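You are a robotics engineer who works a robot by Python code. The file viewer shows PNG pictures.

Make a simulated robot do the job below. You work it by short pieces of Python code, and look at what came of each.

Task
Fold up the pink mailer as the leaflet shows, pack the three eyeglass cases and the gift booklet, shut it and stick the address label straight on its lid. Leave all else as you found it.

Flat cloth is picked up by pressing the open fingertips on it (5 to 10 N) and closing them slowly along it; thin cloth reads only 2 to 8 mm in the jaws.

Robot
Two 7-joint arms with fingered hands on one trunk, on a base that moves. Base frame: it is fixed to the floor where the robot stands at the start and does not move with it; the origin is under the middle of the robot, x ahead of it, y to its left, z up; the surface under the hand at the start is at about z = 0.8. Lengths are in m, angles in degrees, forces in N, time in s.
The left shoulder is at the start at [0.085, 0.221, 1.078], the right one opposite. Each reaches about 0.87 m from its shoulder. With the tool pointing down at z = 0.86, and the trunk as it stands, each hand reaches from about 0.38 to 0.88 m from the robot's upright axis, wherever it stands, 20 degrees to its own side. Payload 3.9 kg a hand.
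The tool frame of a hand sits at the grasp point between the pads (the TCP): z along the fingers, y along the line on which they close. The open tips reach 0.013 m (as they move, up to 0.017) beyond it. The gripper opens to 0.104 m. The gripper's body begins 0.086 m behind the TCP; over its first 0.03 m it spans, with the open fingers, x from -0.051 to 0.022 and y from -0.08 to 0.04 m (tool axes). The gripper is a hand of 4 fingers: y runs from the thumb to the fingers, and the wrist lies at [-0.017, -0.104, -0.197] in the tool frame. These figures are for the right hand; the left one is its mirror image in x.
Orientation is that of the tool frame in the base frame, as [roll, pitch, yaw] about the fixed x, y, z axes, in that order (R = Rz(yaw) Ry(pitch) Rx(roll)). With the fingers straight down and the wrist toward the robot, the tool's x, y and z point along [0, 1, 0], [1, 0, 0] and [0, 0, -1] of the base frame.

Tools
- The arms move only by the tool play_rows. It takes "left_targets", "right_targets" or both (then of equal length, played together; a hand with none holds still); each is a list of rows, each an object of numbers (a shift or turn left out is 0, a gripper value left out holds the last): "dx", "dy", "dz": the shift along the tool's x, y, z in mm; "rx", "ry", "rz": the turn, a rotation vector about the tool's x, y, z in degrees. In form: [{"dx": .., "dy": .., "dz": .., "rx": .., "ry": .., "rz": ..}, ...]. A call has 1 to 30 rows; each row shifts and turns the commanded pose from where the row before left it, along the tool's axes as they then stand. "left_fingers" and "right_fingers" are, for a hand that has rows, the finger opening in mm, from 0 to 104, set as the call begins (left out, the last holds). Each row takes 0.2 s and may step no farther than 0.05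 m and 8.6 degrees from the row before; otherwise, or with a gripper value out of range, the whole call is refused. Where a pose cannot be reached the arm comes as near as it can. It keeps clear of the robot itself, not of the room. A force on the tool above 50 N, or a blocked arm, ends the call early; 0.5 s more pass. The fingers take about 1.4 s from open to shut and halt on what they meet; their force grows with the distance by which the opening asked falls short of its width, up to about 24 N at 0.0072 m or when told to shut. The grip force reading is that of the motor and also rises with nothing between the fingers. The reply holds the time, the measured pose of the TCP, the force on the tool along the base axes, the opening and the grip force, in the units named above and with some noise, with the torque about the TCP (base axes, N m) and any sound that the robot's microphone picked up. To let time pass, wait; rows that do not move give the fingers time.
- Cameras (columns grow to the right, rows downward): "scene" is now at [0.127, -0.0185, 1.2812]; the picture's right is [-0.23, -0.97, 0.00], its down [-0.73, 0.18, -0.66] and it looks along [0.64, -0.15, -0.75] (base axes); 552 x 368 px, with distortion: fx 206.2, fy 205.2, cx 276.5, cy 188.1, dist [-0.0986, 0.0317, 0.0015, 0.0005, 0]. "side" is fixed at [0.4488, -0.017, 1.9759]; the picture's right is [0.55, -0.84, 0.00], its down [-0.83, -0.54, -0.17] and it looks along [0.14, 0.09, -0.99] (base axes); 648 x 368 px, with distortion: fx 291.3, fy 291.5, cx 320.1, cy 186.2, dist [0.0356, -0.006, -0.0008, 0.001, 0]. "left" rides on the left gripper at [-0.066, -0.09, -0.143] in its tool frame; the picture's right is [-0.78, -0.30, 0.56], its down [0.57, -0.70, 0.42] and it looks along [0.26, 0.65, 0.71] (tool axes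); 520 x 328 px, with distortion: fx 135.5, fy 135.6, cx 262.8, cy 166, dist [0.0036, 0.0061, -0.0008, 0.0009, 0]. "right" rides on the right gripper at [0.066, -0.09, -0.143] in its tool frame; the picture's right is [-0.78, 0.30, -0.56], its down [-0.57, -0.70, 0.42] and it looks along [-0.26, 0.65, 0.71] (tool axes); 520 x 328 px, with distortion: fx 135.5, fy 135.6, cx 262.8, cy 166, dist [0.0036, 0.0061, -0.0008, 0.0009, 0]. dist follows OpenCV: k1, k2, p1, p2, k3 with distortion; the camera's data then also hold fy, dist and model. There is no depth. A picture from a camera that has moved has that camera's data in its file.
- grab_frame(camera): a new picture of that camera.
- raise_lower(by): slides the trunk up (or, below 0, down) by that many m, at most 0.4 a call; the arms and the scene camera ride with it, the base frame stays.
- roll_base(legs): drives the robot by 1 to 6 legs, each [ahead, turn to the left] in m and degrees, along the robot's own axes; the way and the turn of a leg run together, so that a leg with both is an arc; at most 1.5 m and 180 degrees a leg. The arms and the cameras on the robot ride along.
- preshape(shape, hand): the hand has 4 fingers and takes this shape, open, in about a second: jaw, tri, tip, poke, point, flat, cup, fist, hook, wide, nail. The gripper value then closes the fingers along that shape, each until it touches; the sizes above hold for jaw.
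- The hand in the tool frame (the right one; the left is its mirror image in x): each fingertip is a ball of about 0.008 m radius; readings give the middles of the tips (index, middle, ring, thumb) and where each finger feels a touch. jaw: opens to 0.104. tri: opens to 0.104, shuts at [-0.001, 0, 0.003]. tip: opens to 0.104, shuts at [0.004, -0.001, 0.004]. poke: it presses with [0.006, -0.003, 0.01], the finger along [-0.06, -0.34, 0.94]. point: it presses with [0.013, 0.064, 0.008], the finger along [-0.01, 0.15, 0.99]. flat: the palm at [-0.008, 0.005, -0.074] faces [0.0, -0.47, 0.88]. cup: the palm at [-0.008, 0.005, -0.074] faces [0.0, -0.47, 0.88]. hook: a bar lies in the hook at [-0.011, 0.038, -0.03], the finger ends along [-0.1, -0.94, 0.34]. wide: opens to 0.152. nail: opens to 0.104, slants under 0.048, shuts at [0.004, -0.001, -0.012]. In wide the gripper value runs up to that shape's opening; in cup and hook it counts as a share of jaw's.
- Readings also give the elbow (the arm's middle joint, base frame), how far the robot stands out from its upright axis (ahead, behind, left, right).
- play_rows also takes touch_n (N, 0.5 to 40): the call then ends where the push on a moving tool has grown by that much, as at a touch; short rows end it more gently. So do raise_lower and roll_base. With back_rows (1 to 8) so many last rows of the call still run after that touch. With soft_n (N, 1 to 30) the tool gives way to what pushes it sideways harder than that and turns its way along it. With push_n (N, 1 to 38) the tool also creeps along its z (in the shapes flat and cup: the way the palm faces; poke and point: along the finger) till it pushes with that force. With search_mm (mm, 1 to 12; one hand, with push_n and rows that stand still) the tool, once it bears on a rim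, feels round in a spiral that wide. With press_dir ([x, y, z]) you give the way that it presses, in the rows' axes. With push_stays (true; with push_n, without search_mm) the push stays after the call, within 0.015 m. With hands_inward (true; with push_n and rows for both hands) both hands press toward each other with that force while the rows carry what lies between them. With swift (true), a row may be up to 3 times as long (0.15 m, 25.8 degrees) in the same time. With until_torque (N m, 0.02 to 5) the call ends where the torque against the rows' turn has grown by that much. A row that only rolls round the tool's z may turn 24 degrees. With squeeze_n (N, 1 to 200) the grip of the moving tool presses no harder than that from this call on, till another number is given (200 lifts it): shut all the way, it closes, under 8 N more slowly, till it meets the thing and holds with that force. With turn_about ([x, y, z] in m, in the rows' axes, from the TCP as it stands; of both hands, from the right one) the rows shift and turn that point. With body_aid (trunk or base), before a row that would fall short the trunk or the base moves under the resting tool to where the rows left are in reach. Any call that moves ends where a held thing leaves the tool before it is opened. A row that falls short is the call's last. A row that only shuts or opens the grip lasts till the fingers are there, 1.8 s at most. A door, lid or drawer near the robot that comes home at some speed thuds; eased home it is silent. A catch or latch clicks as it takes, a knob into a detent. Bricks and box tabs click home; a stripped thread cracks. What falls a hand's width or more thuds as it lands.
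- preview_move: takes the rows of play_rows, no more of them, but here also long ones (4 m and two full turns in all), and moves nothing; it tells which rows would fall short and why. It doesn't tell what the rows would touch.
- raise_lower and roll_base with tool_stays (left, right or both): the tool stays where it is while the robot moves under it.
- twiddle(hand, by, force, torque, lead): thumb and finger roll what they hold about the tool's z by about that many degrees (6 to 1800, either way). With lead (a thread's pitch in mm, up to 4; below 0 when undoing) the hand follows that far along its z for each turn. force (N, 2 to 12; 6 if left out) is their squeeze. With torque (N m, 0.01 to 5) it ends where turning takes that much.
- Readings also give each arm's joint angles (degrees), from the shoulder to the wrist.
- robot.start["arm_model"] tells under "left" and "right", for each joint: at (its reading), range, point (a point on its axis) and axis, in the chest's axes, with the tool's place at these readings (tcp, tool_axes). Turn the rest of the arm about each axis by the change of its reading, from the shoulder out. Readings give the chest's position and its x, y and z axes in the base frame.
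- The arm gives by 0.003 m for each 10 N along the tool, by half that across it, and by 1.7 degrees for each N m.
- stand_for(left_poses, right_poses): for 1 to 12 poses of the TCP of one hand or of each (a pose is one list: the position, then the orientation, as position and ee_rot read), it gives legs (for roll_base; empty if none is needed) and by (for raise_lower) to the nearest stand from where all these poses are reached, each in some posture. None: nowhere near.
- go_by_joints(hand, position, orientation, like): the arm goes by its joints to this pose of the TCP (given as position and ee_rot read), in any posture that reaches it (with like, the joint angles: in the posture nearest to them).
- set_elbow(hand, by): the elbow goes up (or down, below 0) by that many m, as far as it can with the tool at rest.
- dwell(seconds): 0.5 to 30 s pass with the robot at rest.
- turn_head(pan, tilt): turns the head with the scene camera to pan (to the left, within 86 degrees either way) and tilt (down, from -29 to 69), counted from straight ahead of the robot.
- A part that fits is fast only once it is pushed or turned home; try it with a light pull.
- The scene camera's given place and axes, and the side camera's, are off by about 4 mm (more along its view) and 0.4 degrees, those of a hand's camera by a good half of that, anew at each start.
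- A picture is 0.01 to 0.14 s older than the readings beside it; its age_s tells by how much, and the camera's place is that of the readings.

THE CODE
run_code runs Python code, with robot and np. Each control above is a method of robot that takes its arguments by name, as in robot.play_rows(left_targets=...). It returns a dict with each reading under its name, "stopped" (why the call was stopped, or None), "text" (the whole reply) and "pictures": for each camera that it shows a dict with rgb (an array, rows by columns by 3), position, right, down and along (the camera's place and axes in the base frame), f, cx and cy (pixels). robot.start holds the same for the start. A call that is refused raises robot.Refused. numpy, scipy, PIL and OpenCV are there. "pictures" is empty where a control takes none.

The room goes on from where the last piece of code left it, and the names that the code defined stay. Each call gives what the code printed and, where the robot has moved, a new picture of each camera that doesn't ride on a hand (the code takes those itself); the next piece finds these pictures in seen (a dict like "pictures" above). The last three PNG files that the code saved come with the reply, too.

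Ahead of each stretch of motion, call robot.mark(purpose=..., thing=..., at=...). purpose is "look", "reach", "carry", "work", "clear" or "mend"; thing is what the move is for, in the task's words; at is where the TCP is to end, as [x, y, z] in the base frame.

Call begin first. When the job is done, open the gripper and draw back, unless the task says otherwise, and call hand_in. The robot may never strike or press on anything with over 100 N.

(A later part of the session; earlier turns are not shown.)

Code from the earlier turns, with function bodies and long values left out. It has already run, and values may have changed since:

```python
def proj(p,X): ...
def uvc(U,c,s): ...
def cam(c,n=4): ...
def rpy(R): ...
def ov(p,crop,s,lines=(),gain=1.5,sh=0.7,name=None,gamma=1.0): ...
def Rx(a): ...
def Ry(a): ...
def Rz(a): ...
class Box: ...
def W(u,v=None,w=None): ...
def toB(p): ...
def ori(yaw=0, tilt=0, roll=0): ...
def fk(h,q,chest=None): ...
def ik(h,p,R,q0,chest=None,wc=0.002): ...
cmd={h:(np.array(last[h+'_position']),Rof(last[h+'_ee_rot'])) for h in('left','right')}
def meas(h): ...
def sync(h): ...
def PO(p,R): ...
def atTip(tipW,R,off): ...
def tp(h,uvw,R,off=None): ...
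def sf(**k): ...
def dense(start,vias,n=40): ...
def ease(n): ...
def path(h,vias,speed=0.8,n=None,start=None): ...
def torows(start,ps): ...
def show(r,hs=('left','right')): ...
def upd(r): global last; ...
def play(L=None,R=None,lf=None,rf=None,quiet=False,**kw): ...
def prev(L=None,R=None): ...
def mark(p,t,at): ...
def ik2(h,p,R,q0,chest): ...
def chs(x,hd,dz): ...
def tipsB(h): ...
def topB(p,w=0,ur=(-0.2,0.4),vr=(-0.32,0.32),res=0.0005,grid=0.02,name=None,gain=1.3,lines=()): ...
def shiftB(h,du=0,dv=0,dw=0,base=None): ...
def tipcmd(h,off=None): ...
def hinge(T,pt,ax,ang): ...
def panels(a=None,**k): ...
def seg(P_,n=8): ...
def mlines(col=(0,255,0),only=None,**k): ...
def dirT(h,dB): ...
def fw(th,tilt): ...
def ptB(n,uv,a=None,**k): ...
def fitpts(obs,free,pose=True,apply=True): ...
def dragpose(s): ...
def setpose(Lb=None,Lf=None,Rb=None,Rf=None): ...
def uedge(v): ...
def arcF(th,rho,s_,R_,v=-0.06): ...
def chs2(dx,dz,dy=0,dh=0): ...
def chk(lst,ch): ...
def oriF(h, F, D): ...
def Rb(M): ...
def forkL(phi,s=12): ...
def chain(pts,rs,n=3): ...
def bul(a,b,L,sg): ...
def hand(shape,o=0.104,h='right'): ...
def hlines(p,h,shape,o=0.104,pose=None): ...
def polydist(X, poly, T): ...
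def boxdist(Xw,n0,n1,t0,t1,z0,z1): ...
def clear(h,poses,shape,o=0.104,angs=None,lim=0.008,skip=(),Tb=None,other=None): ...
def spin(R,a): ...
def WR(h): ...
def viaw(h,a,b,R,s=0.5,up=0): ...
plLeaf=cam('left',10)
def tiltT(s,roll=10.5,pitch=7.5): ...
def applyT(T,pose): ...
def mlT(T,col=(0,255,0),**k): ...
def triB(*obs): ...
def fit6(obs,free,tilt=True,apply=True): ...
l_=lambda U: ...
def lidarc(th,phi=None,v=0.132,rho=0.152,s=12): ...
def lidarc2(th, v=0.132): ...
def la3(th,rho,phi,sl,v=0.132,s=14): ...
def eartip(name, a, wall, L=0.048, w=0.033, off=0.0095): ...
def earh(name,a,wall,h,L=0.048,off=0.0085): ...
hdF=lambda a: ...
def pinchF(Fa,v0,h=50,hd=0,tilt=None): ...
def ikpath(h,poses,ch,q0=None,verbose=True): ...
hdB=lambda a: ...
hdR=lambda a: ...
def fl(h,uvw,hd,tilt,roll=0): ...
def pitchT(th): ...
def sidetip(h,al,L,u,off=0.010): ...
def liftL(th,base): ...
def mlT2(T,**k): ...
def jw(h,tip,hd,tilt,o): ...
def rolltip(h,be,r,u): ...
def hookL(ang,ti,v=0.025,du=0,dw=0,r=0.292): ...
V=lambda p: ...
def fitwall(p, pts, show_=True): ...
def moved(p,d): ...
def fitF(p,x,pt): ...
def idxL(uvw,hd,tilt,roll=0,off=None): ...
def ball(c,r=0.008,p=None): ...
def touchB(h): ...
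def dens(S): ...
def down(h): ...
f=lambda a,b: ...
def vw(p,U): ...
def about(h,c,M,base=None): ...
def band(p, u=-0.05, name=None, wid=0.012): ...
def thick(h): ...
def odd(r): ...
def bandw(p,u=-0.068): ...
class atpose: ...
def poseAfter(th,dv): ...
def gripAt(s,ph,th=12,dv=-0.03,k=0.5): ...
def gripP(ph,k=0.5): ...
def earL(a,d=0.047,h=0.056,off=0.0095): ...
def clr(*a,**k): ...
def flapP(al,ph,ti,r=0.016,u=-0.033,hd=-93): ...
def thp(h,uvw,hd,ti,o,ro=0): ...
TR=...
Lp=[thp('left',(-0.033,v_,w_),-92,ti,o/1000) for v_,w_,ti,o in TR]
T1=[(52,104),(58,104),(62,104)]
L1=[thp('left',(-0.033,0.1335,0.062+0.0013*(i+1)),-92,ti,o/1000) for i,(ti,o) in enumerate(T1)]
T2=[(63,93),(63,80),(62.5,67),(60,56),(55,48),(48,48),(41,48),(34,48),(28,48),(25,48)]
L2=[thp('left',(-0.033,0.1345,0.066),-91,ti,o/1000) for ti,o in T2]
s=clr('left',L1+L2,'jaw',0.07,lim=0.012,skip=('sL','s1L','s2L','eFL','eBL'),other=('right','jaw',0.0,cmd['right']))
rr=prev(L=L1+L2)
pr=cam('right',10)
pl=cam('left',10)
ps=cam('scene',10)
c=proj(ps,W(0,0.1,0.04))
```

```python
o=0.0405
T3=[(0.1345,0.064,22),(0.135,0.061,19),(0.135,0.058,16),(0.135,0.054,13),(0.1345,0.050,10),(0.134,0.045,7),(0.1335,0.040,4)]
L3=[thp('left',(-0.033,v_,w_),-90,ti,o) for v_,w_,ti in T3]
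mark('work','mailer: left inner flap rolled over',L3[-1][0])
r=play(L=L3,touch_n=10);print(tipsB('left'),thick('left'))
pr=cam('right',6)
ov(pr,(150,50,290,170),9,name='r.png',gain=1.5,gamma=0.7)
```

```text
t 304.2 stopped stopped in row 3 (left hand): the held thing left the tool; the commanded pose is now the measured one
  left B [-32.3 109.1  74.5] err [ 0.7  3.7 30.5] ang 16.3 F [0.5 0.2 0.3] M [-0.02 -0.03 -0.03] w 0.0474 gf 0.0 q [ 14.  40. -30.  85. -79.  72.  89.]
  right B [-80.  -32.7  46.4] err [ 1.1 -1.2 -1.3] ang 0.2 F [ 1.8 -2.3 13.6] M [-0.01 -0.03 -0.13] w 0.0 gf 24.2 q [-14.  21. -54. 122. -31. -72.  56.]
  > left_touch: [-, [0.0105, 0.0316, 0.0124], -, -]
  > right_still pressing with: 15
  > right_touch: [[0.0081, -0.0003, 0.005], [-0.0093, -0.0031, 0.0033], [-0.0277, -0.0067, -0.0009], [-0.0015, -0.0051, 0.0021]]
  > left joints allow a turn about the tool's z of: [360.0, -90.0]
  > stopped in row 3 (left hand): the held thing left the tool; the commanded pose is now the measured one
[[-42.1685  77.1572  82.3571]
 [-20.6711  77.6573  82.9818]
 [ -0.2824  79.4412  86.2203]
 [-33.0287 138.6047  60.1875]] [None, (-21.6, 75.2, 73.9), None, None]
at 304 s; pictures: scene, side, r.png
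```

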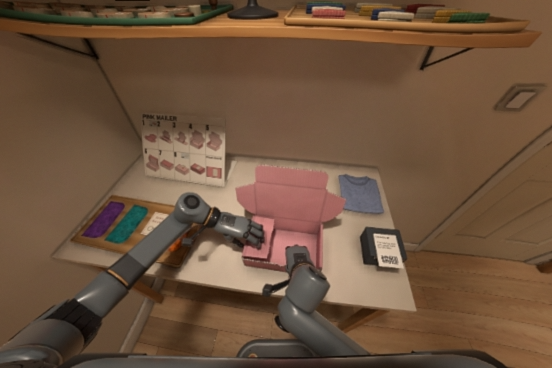

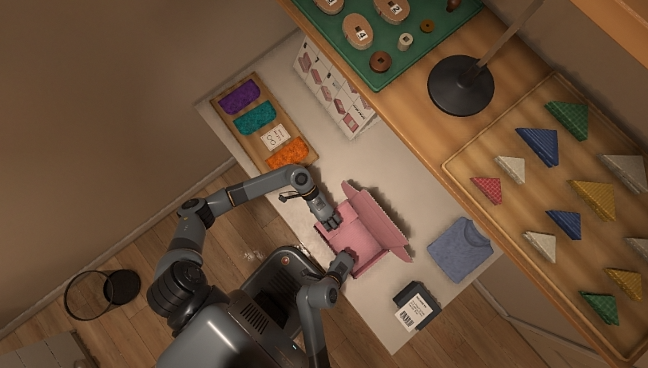

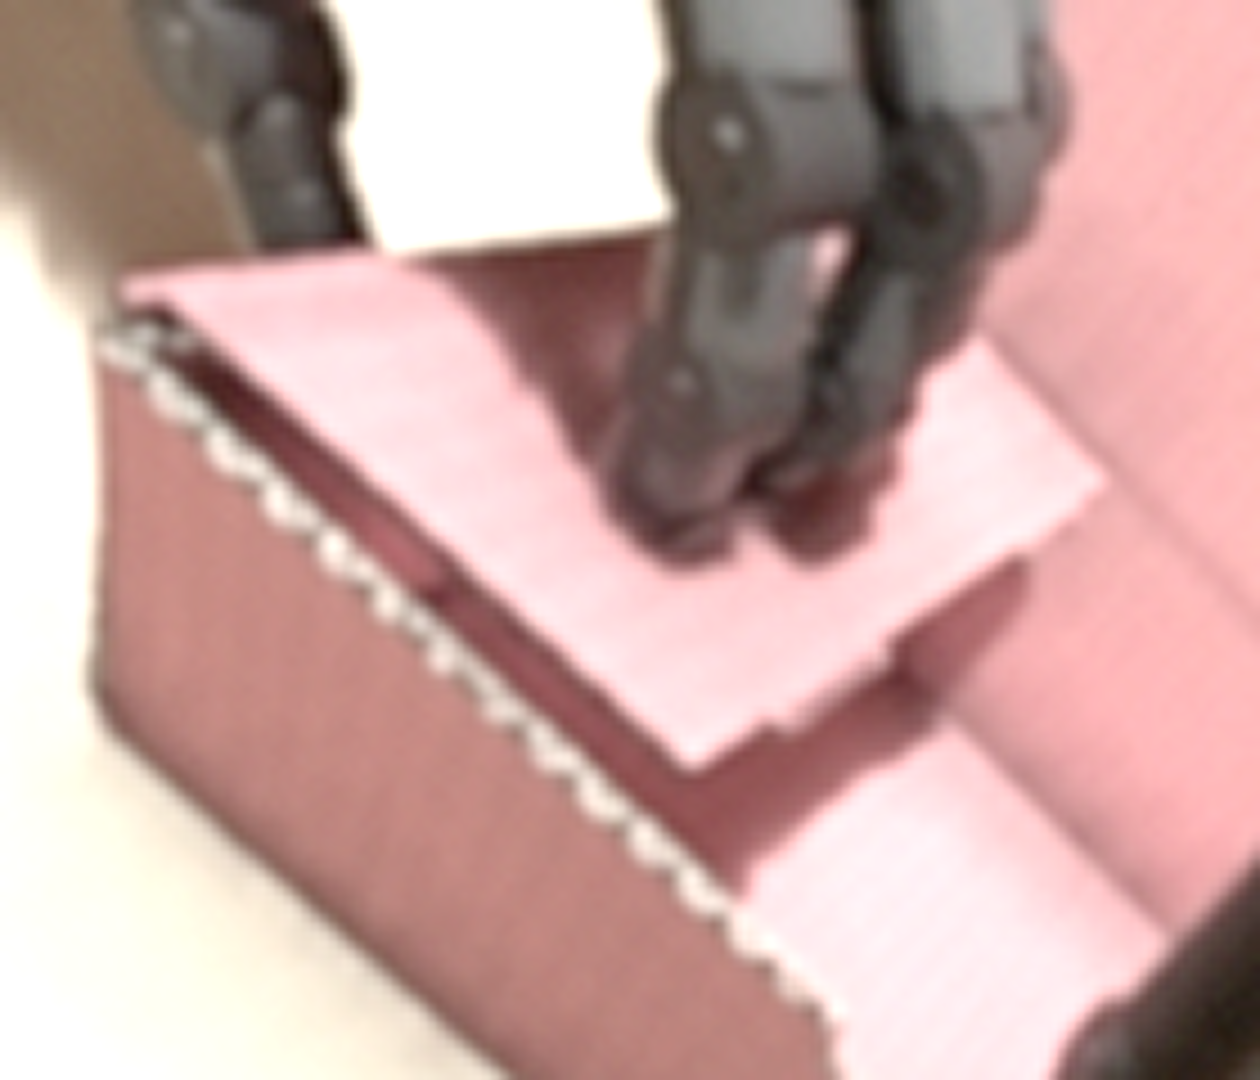

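```python
o=0.0474
L3=[jw('left',(-0.022,v_,w_),-90,ti,o) for v_,w_,ti in((0.0778,0.079,19),(0.078,0.074,17),(0.0785,0.068,14.5),(0.080,0.062,12),(0.0815,0.056,9),(0.083,0.051,6.5))]
mark('work','mailer: left inner flap rolled over',L3[-1][0])
r=play(L=L3,touch_n=10);print(tipsB('left'),thick('left'))
pr=cam('right',6)
ov(pr,(150,50,290,170),9,name='r.png',gain=1.5,gamma=0.7)
```

```text
t 305.8 stopped None
  left B [-32.9 112.6  53.2] err [ 0.1 -2.3  1.8] ang 0.3 F [-1.1  0.5  3.5] M [-0.09 -0.01 -0.03] w 0.0474 gf 0.1 q [ 18.  43. -36.  88. -90.  69.  99.]
  right B [-79.8 -32.8  46.4] err [ 1.3 -1.2 -1.3] ang 0.0 F [ 2.7 -1.6 14.3] M [ 0.01 -0.05 -0.13] w 0.0 gf 24.3 q [-14.  21. -54. 122. -31. -72.  56.]
  > left_touch: [[-0.011, 0.0274, 0.0085], [0.0139, 0.03, 0.0131], -, -]
  > right_still pressing with: 15
  > right_touch: [[0.0077, -0.0001, 0.0055], [-0.0097, -0.0039, 0.003], [-0.0272, -0.0073, -0.001], [-0.0007, -0.0052, 0.002]]
  > left joints allow a turn about the tool's z of: [360.0, -80.0]
[[-42.917   79.7395  53.3978]
 [-22.4176  79.4244  53.632 ]
 [ -1.0147  80.86    57.5847]
 [-33.4874 144.6207  46.1625]] [(-43.9, 84.4, 48.0), (-19.0, 81.3, 43.7), None, None]
at 306 s; pictures: scene, side, r.png
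```

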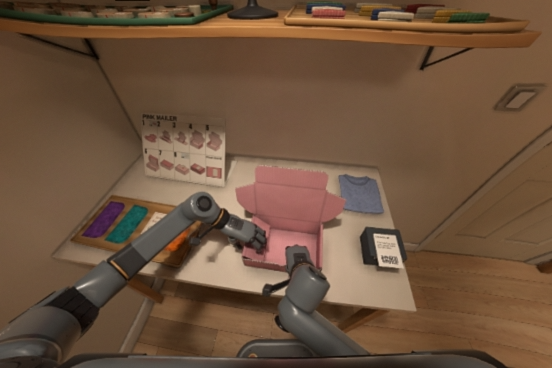

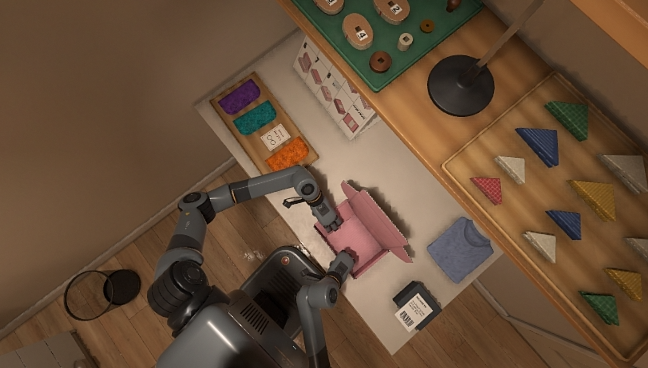

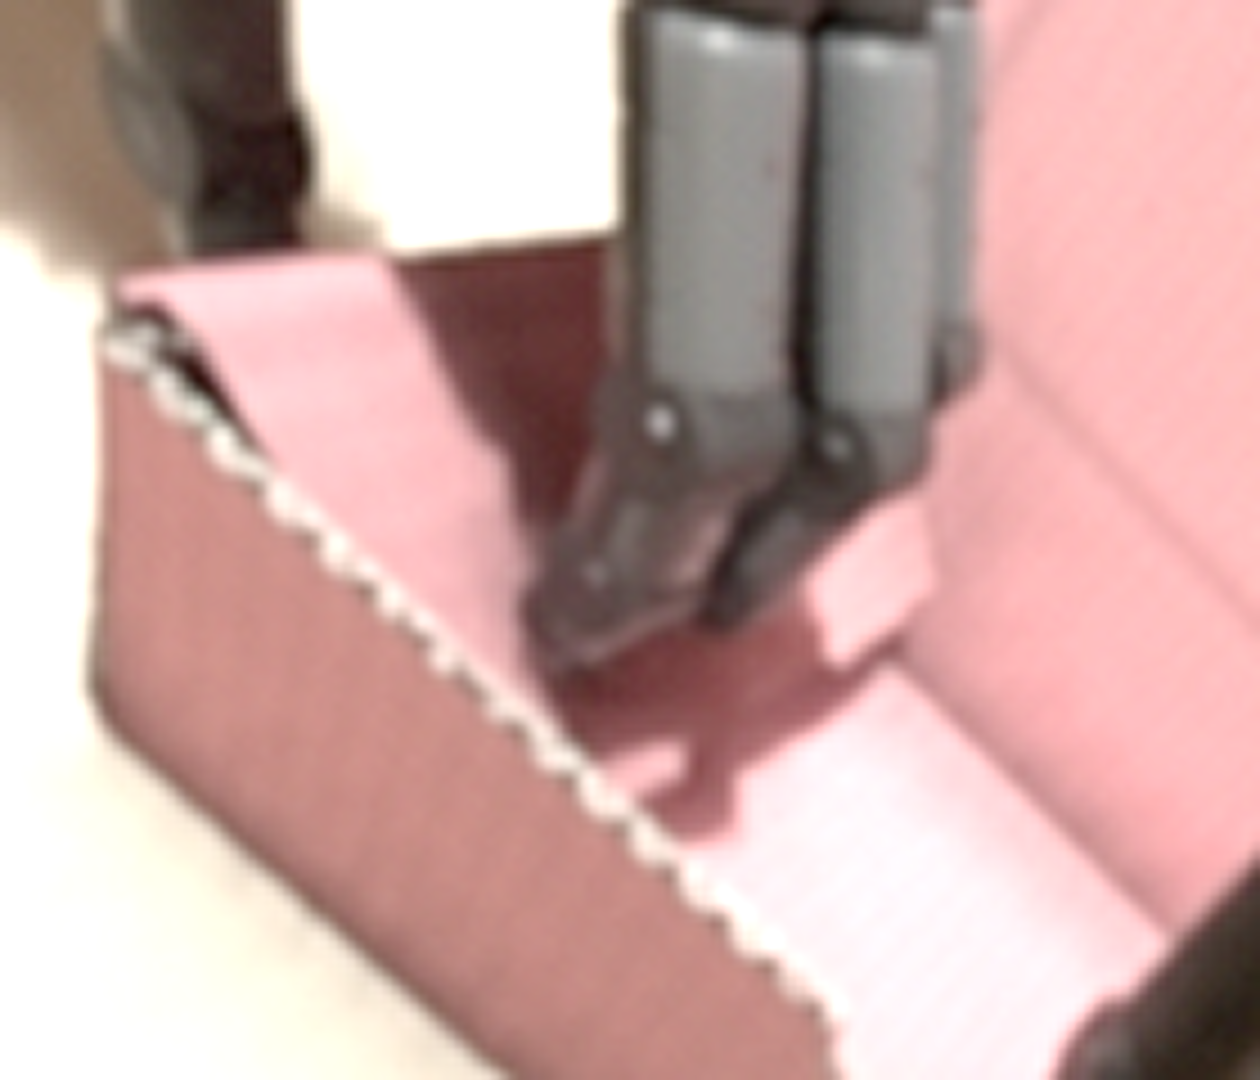

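```python
PK=(W(-0.033,0.121,0.0175),ori(-89,0))
L4=path('left',[jw('left',(-0.022,0.086,0.036),-90,3,o),PK],n=5)
mark('work','mailer: left tabs into the slots',PK[0])
r=play(L=L4,touch_n=12);print(tipsB('left'),thick('left'))
if not r['stopped']:
    rock=[(W(-0.033,0.1212,0.0175+0.0003*t),ori(-89,t)) for t in (2,4,6,7)]
    r=play(L=[PK]*4+rock+[rock[-1]],lf=0,squeeze_n=200);print(tipsB('left'),thick('left'))
pr=cam('right',6)
ov(pr,(150,50,290,170),9,name='r.png',gain=1.5,gamma=0.7)
```

```text
t 307.7 stopped None
  left B [-34.5 120.2  17. ] err [-1.5 -0.8 -0.5] ang 0.2 F [-0.  -1.3  0.8] M [-0.05  0.03 -0.01] w 0.0479 gf 0.0 q [ 20.  42. -39.  86. -96.  66. 102.]
  right B [-79.7 -32.7  46.4] err [ 1.4 -1.2 -1.3] ang 0.0 F [ 1.9 -1.7 14.5] M [ 0.02 -0.05 -0.12] w 0.0 gf 24.0 q [-14.  21. -54. 122. -31. -72.  56.]
  > left_touch: [[-0.0096, 0.0249, 0.0071], [0.011, 0.0257, 0.006], -, -]
  > right_still pressing with: 15
  > right_touch: [[0.0084, 0.0005, 0.0051], [-0.0099, -0.0034, 0.0035], [-0.0282, -0.0078, -0.0008], [-0.0021, -0.005, 0.0022]]
  > left joints allow a turn about the tool's z of: [360.0, -70.0]
[[-43.9215  87.2769  13.4316]
 [-23.4191  87.3661  13.5969]
 [ -2.0351  88.7858  17.656 ]
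 [-35.8598 152.7428  13.6875]] [(-43.7, 95.1, 10.0), (-23.1, 94.7, 11.1), None, None]
t 312.6 stopped None
  left B [-34.1 126.9  17.3] err [-1.1  5.7 -2.3] ang 0.4 F [ 0.1  9.6 -1.8] M [ 0.09 -0.02  0.  ] w 0.0197 gf 24.0 q [ 17.  41. -36.  83. -90.  67.  94.]
  right B [-79.3 -33.1  45.7] err [ 1.8 -1.6 -2. ] ang 0.3 F [-0.4 -5.1 15.2] M [-0.   -0.03 -0.16] w 0.0 gf 23.8 q [-14.  21. -54. 122. -31. -72.  56.]
  > left_touch: [[-0.0084, 0.0153, 0.0018], [0.0101, 0.0148, 0.0019], [0.0318, 0.0164, -0.0004], [-0.0004, 0.0017, 0.0009]]
  > right_still pressing with: 15
  > right_touch: [[0.0081, -0.0007, 0.0052], [-0.0096, -0.0034, 0.003], [-0.0281, -0.008, -0.0007], [-0.0023, -0.0063, 0.0017]]
  > left joints allow a turn about the tool's z of: [360.0, -80.0]
[[-42.532  106.5982  16.8173]
 [-22.5021 105.0288  18.5487]
 [ -2.7924 104.6347  20.0429]
 [-33.9491 130.9196  16.0341]] [(-42.2, 111.4, 17.3), (-23.7, 112.2, 17.1), (-2.0, 111.2, 19.6), (-34.4, 125.1, 16.6)]
at 313 s; pictures: scene, side, r.png
```

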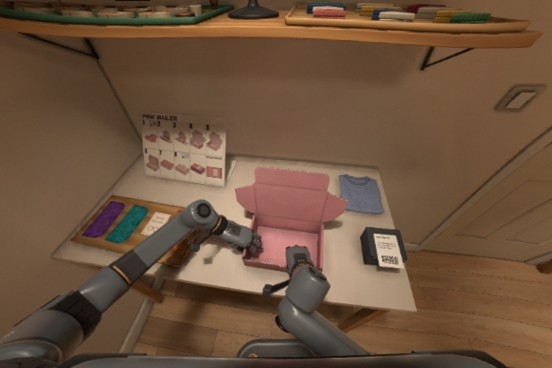

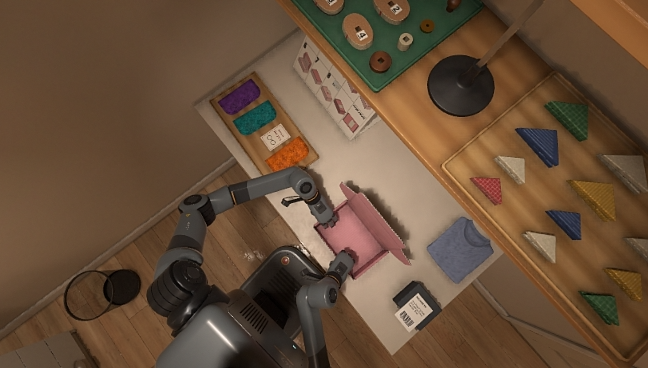

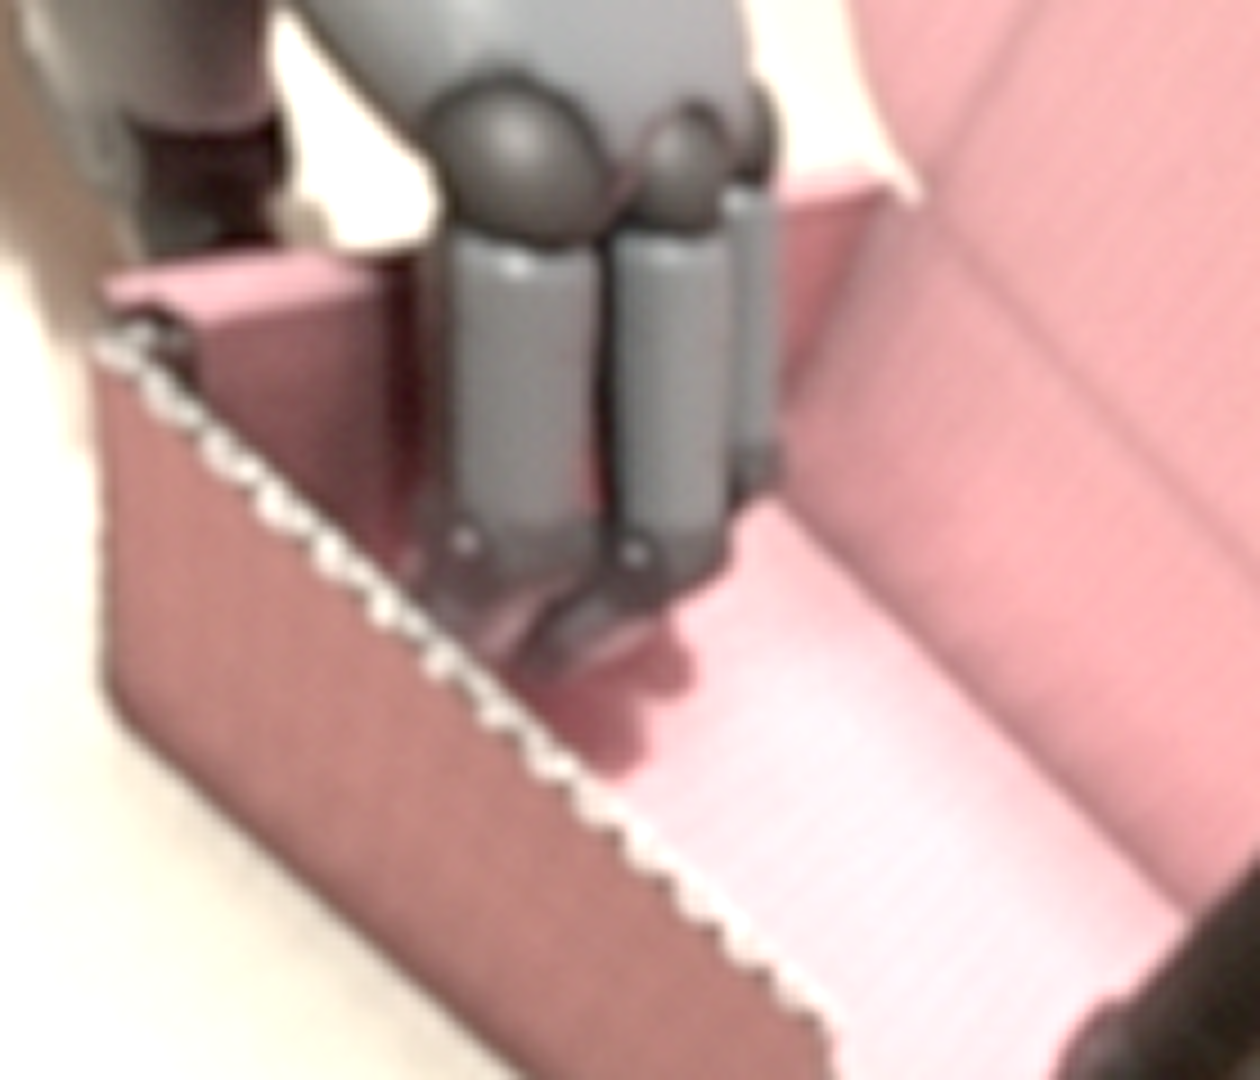

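```python
rock=[(W(-0.033,v_,w_),ori(-89,t)) for v_,w_,t in ((0.124,0.0205,8),(0.127,0.0215,9),(0.1295,0.022,9.5),(0.131,0.022,9.5))]
r=play(L=rock+[rock[-1]]*2);print(tipsB('left'),thick('left'))
pr=cam('right',6);pl=cam('left',6)
ov(pr,(150,50,290,170),9,name='r.png',gain=1.5,gamma=0.7)
ov(pl,(195,100,335,240),8,name='l.png',gain=1.4,gamma=0.8)
```

```text
t 314.2 stopped None
  left B [-35.  130.2  20.4] err [-2.  -0.8 -1.6] ang 0.4 F [ 1.2  1.2 -6.6] M [ 0.08 -0.05 -0.08] w 0.0143 gf 23.6 q [ 16.  42. -35.  82. -87.  67.  90.]
  right B [-80.7 -32.   44.5] err [ 0.5 -0.5 -3.2] ang 0.3 F [-2.9 -3.2 13.6] M [-0.   -0.03 -0.11] w 0.0 gf 24.2 q [-14.  21. -54. 122. -31. -72.  56.]
  > left_mean force: [0.51, 0.3, -6.62]
  > left_touch: [[-0.008, 0.0141, 0.0022], [0.0109, 0.015, 0.0017], [0.0318, 0.0159, -0.0008], [-0.0003, 0.0041, 0.0015]]
  > right_mean force: [-3.76, -1.56, 14.5]
  > right_still pressing with: 15
  > right_touch: [[0.0083, -0.0007, 0.0054], [-0.0088, -0.004, 0.0033], [-0.0281, -0.0086, -0.0002], [-0.001, -0.0063, 0.0014]]
  > left joints allow a turn about the tool's z of: [360.0, -90.0]
[[-43.7016 111.4597  20.0369]
 [-23.7593 109.0544  20.6527]
 [ -3.4712 109.2907  23.7809]
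 [-34.7241 130.4949  19.0378]] [(-42.8, 115.8, 20.5), (-23.9, 115.3, 21.2), (-3.0, 115.2, 23.8), (-35.2, 125.9, 19.6)]
at 314 s; pictures: scene, side, r.png, l.png
```

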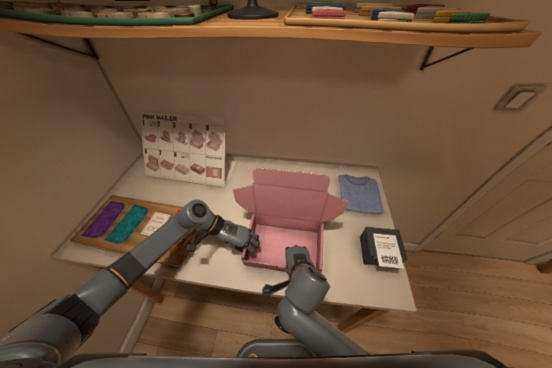

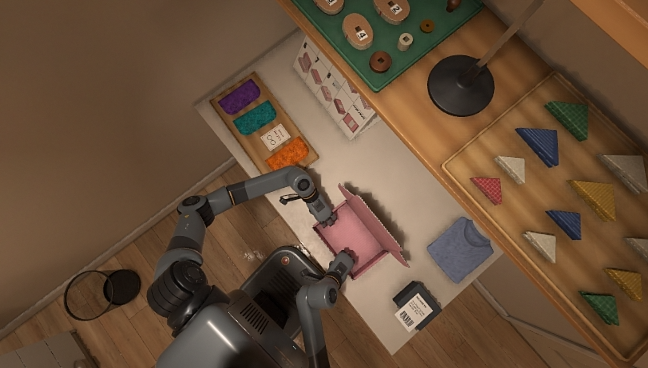

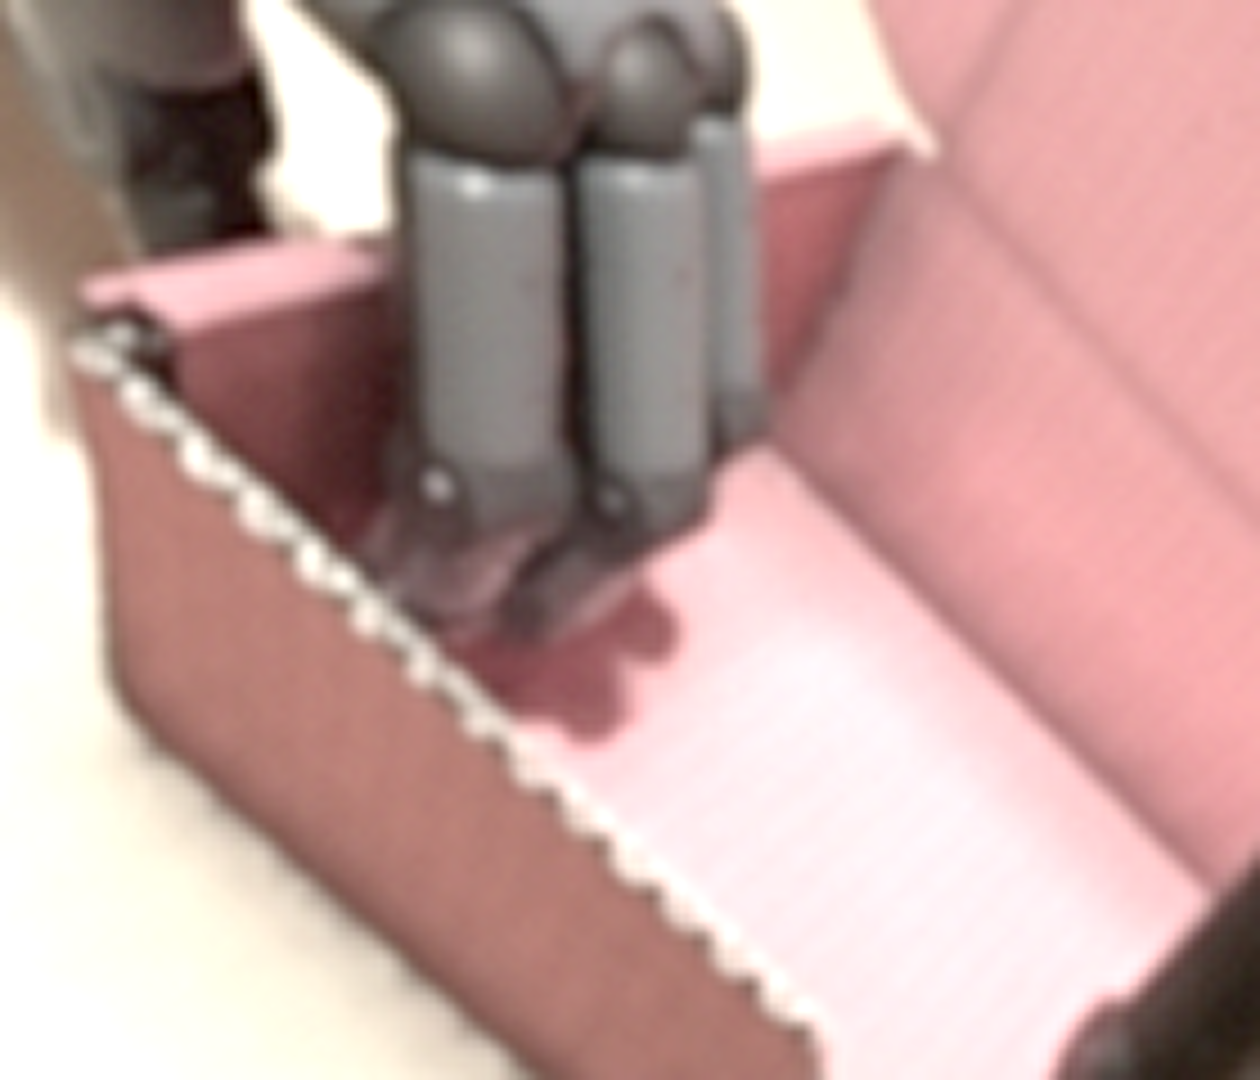

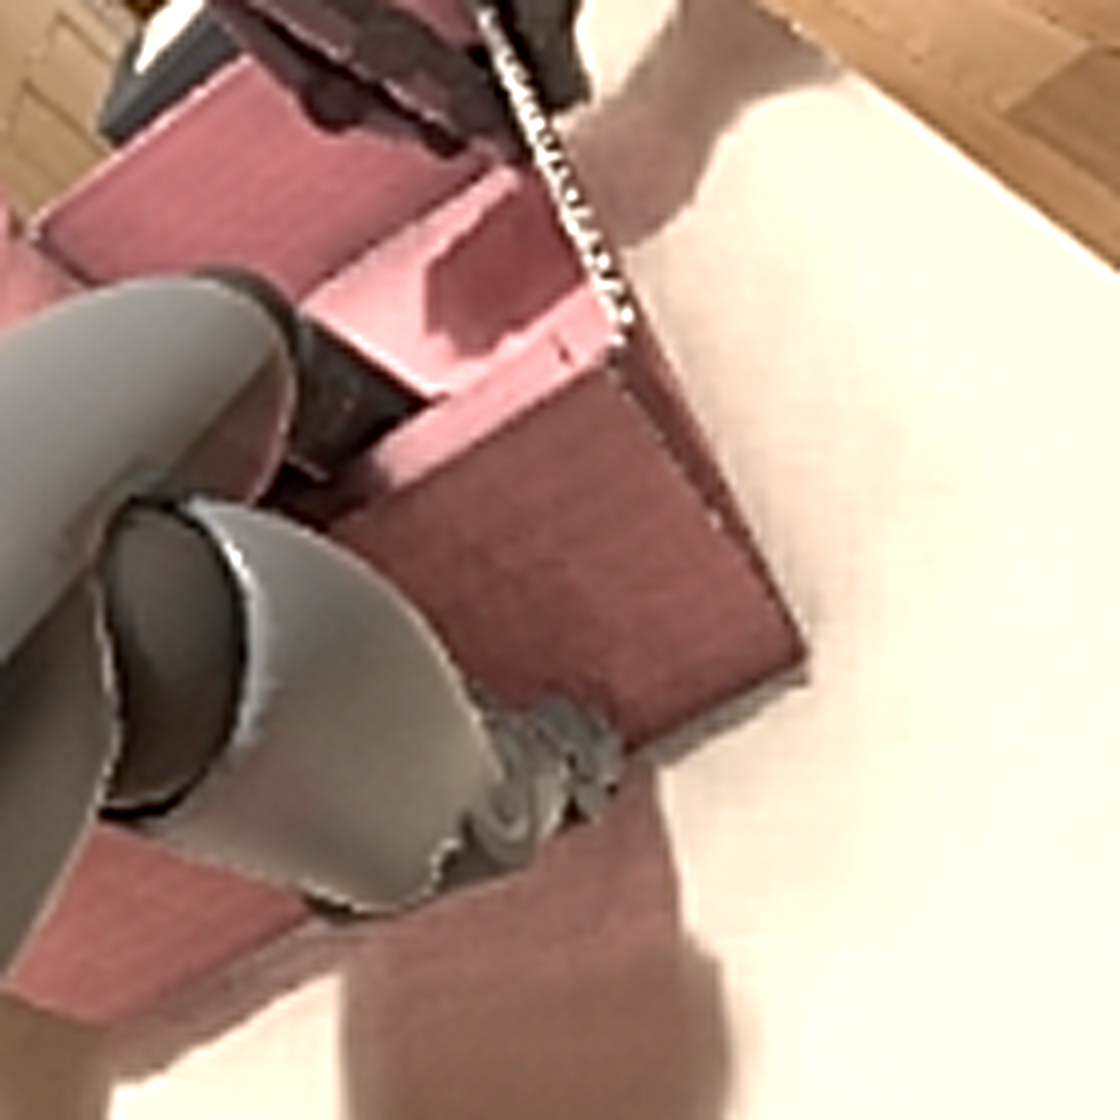

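```python
rl=[(W(-0.033,0.1305,w_),ori(-88.5,t,ro)) for w_,t,ro in ((0.019,7.5,-4),(0.0195,5,-11),(0.022,3,-18),(0.026,1.5,-25),(0.030,1,-31))]
dn=[shiftB('left',0,0,-d,base=rl[-1]) for d in (0.002,0.004,0.006,0.008)]
s=clr('left',rl[-1:]+dn[-1:],'jaw',0.004,lim=0.010,skip=('s2L','eFL','eBL','sL','s1L','base'),other=('right','jaw',0.0,cmd['right']))
rr=prev(L=rl+dn)
if 'every row is in reach' in rr['text']:
    mark('work','top strip of the left side wall',dn[1][0])
    r=play(L=rl,lf=0,squeeze_n=6);print(thick('left'))
    pr=cam('right',6);pl=cam('left',6)
    ov(pr,(150,30,290,170),8,name='r.png',gain=1.5,gamma=0.7)
```

```text
left ('wrist', 'wL') [(0, 9), (1, 8)]
    left ('ring', 'table') [(0, 10), (1, 2)]
    left ('middle', 'table') [(1, 8)]
every row is in reach
left fingertips at the last pose, as now bent (base frame): [[0.505, 0.002, 0.827], [0.521, -0.005, 0.817], [0.538, -0.011, 0.809], [0.519, 0.019, 0.824]]
t 315.6 stopped None
  left B [-35.4 130.1  30.9] err [-2.4 -0.4  0.9] ang 0.1 F [-0.2 -0.5 -1.8] M [-0.01 -0.11 -0.03] w 0.0117 gf 6.5 q [ 35.  32. -45.  56. -84.  90. 107.]
  right B [-79.6 -32.7  45.3] err [ 1.5 -1.2 -2.4] ang 0.2 F [ 3.7 -1.8 13.2] M [-0.02 -0.01 -0.11] w 0.0 gf 23.9 q [-14.  21. -54. 122. -31. -72.  56.]
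  > left_touch: [[-0.0081, 0.013, 0.0032], [0.0113, 0.0139, 0.0031], [0.0316, 0.0155, -0.0001], [-0.0012, 0.0032, 0.002]]
  > right_still pressing with: 15
  > right_touch: [[0.0083, -0.0013, 0.0035], [-0.0097, -0.0038, 0.0044], [-0.0274, -0.0074, 0.0], [-0.0012, -0.0042, 0.0015]]
  > left joints allow a turn about the tool's z of: [40.0, -50.0]
[(-43.5, 116.8, 32.6), (-26.9, 116.3, 22.6), (-7.8, 115.3, 14.9), (-37.4, 126.8, 29.9)]
at 316 s; pictures: scene, side, r.png
```

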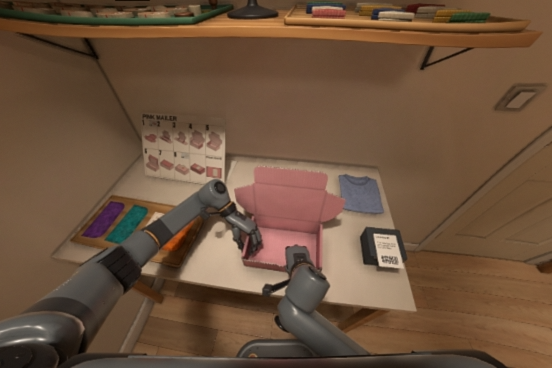

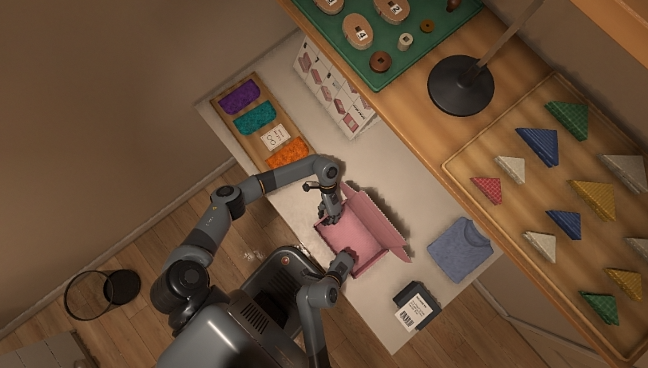

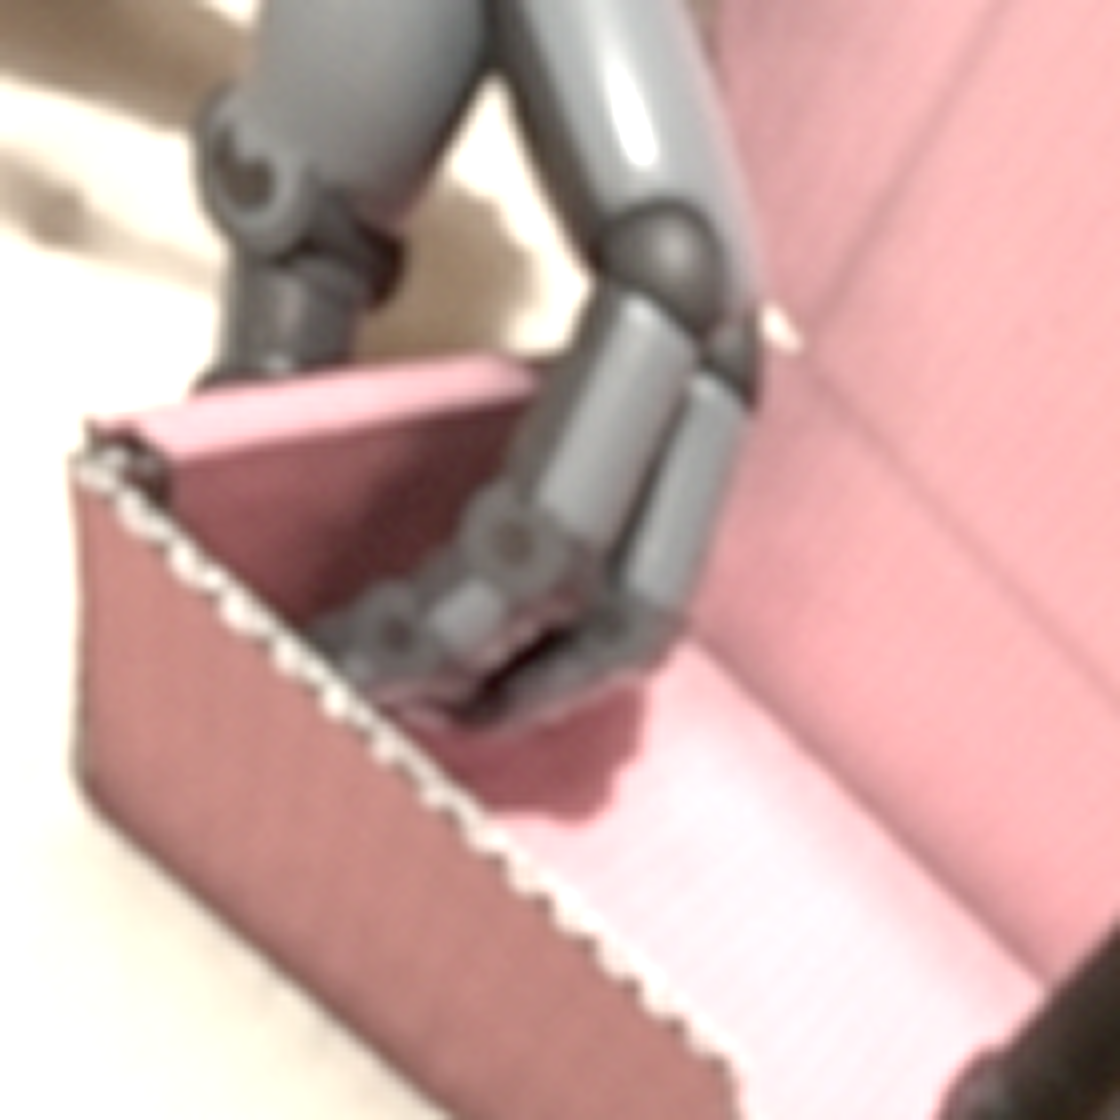

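```python
r=play(L=[cmd['left']]*5,lf=0,squeeze_n=12,push_n=18,press_dir=down('left'),push_stays=True);print(thick('left'))
if 'click' not in r['text'] and not r['stopped']:
    r=play(L=[cmd['left']]*7,lf=26,squeeze_n=200,push_n=35,press_dir=down('left'),push_stays=True);print(thick('left'))
pr=cam('right',6)
ov(pr,(150,30,290,170),8,name='r.png',gain=1.5,gamma=0.7)
```

```text
t 316.8 stopped None
  left B [-33.2 130.6  25.8] err [-0.2  0.1 -4.2] ang 1.1 F [-2.7  5.3 16.5] M [-0.17 -0.49 -0.07] w 0.0108 gf 12.1 q [ 35.  32. -45.  55. -84.  89. 105.]
  right B [-79.3 -32.6  45.3] err [ 1.8 -1.1 -2.4] ang 0.2 F [ 6.7 -3.4 14.8] M [ 0.02 -0.04 -0.14] w 0.0 gf 24.0 q [-14.  21. -54. 121. -31. -72.  56.]
  > left_mean force: [-0.47, 3.71, 12.16]
  > left_still pressing with: 18
  > left_touch: [[-0.0086, 0.0134, 0.0028], [0.0111, 0.0142, 0.0021], [0.031, 0.0146, -0.001], [-0.0014, 0.0036, 0.0018]]
  > right_mean force: [4.28, -3.87, 13.98]
  > right_still pressing with: 15
  > right_touch: [[0.0083, 0.0004, 0.0047], [-0.01, -0.0032, 0.0041], [-0.0276, -0.0069, -0.0012], [-0.0021, -0.0052, 0.002]]
  > left joints allow a turn about the tool's z of: [40.0, -50.0]
  > heard: click, click
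[(-41.6, 116.9, 28.1), (-24.2, 116.5, 18.8), (-5.4, 116.5, 11.5), (-35.2, 126.9, 25.0)]
at 317 s; pictures: scene, side, r.png
```

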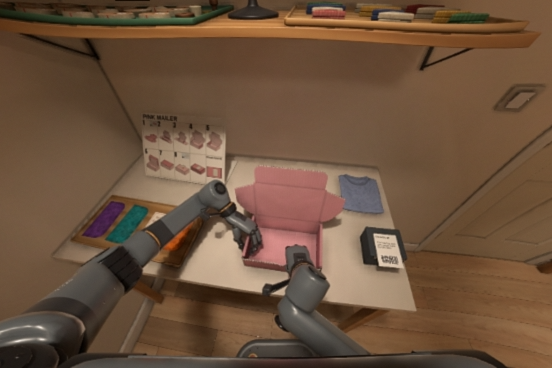

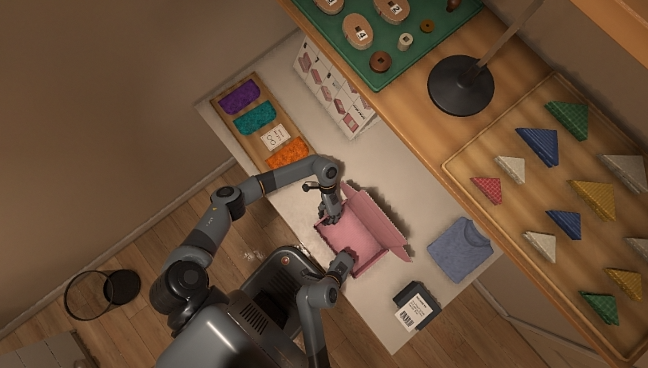

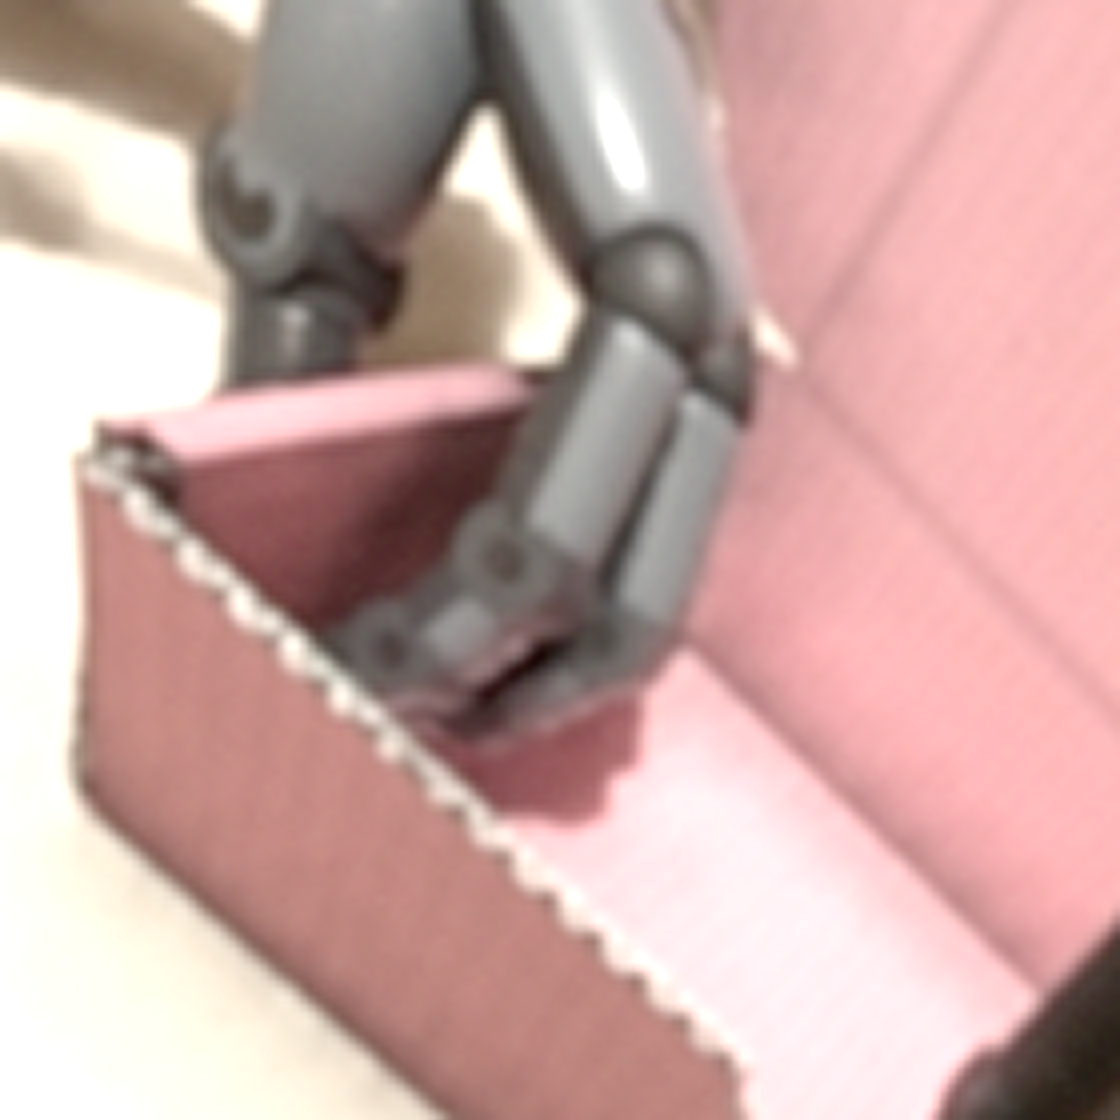

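```python
ps=cam('scene',16);pd=cam('side',16)
ov(plLeaf,(0,0,520,328),3,name='l.png',gain=1.4)
ov(ps,(135,105,235,195),12,name='s.png',gain=1.4)
ov(pd,(200,60,330,200),9,name='d.png',gain=1.4)
```

```text
at 317 s; pictures: l.png, s.png, d.png
```

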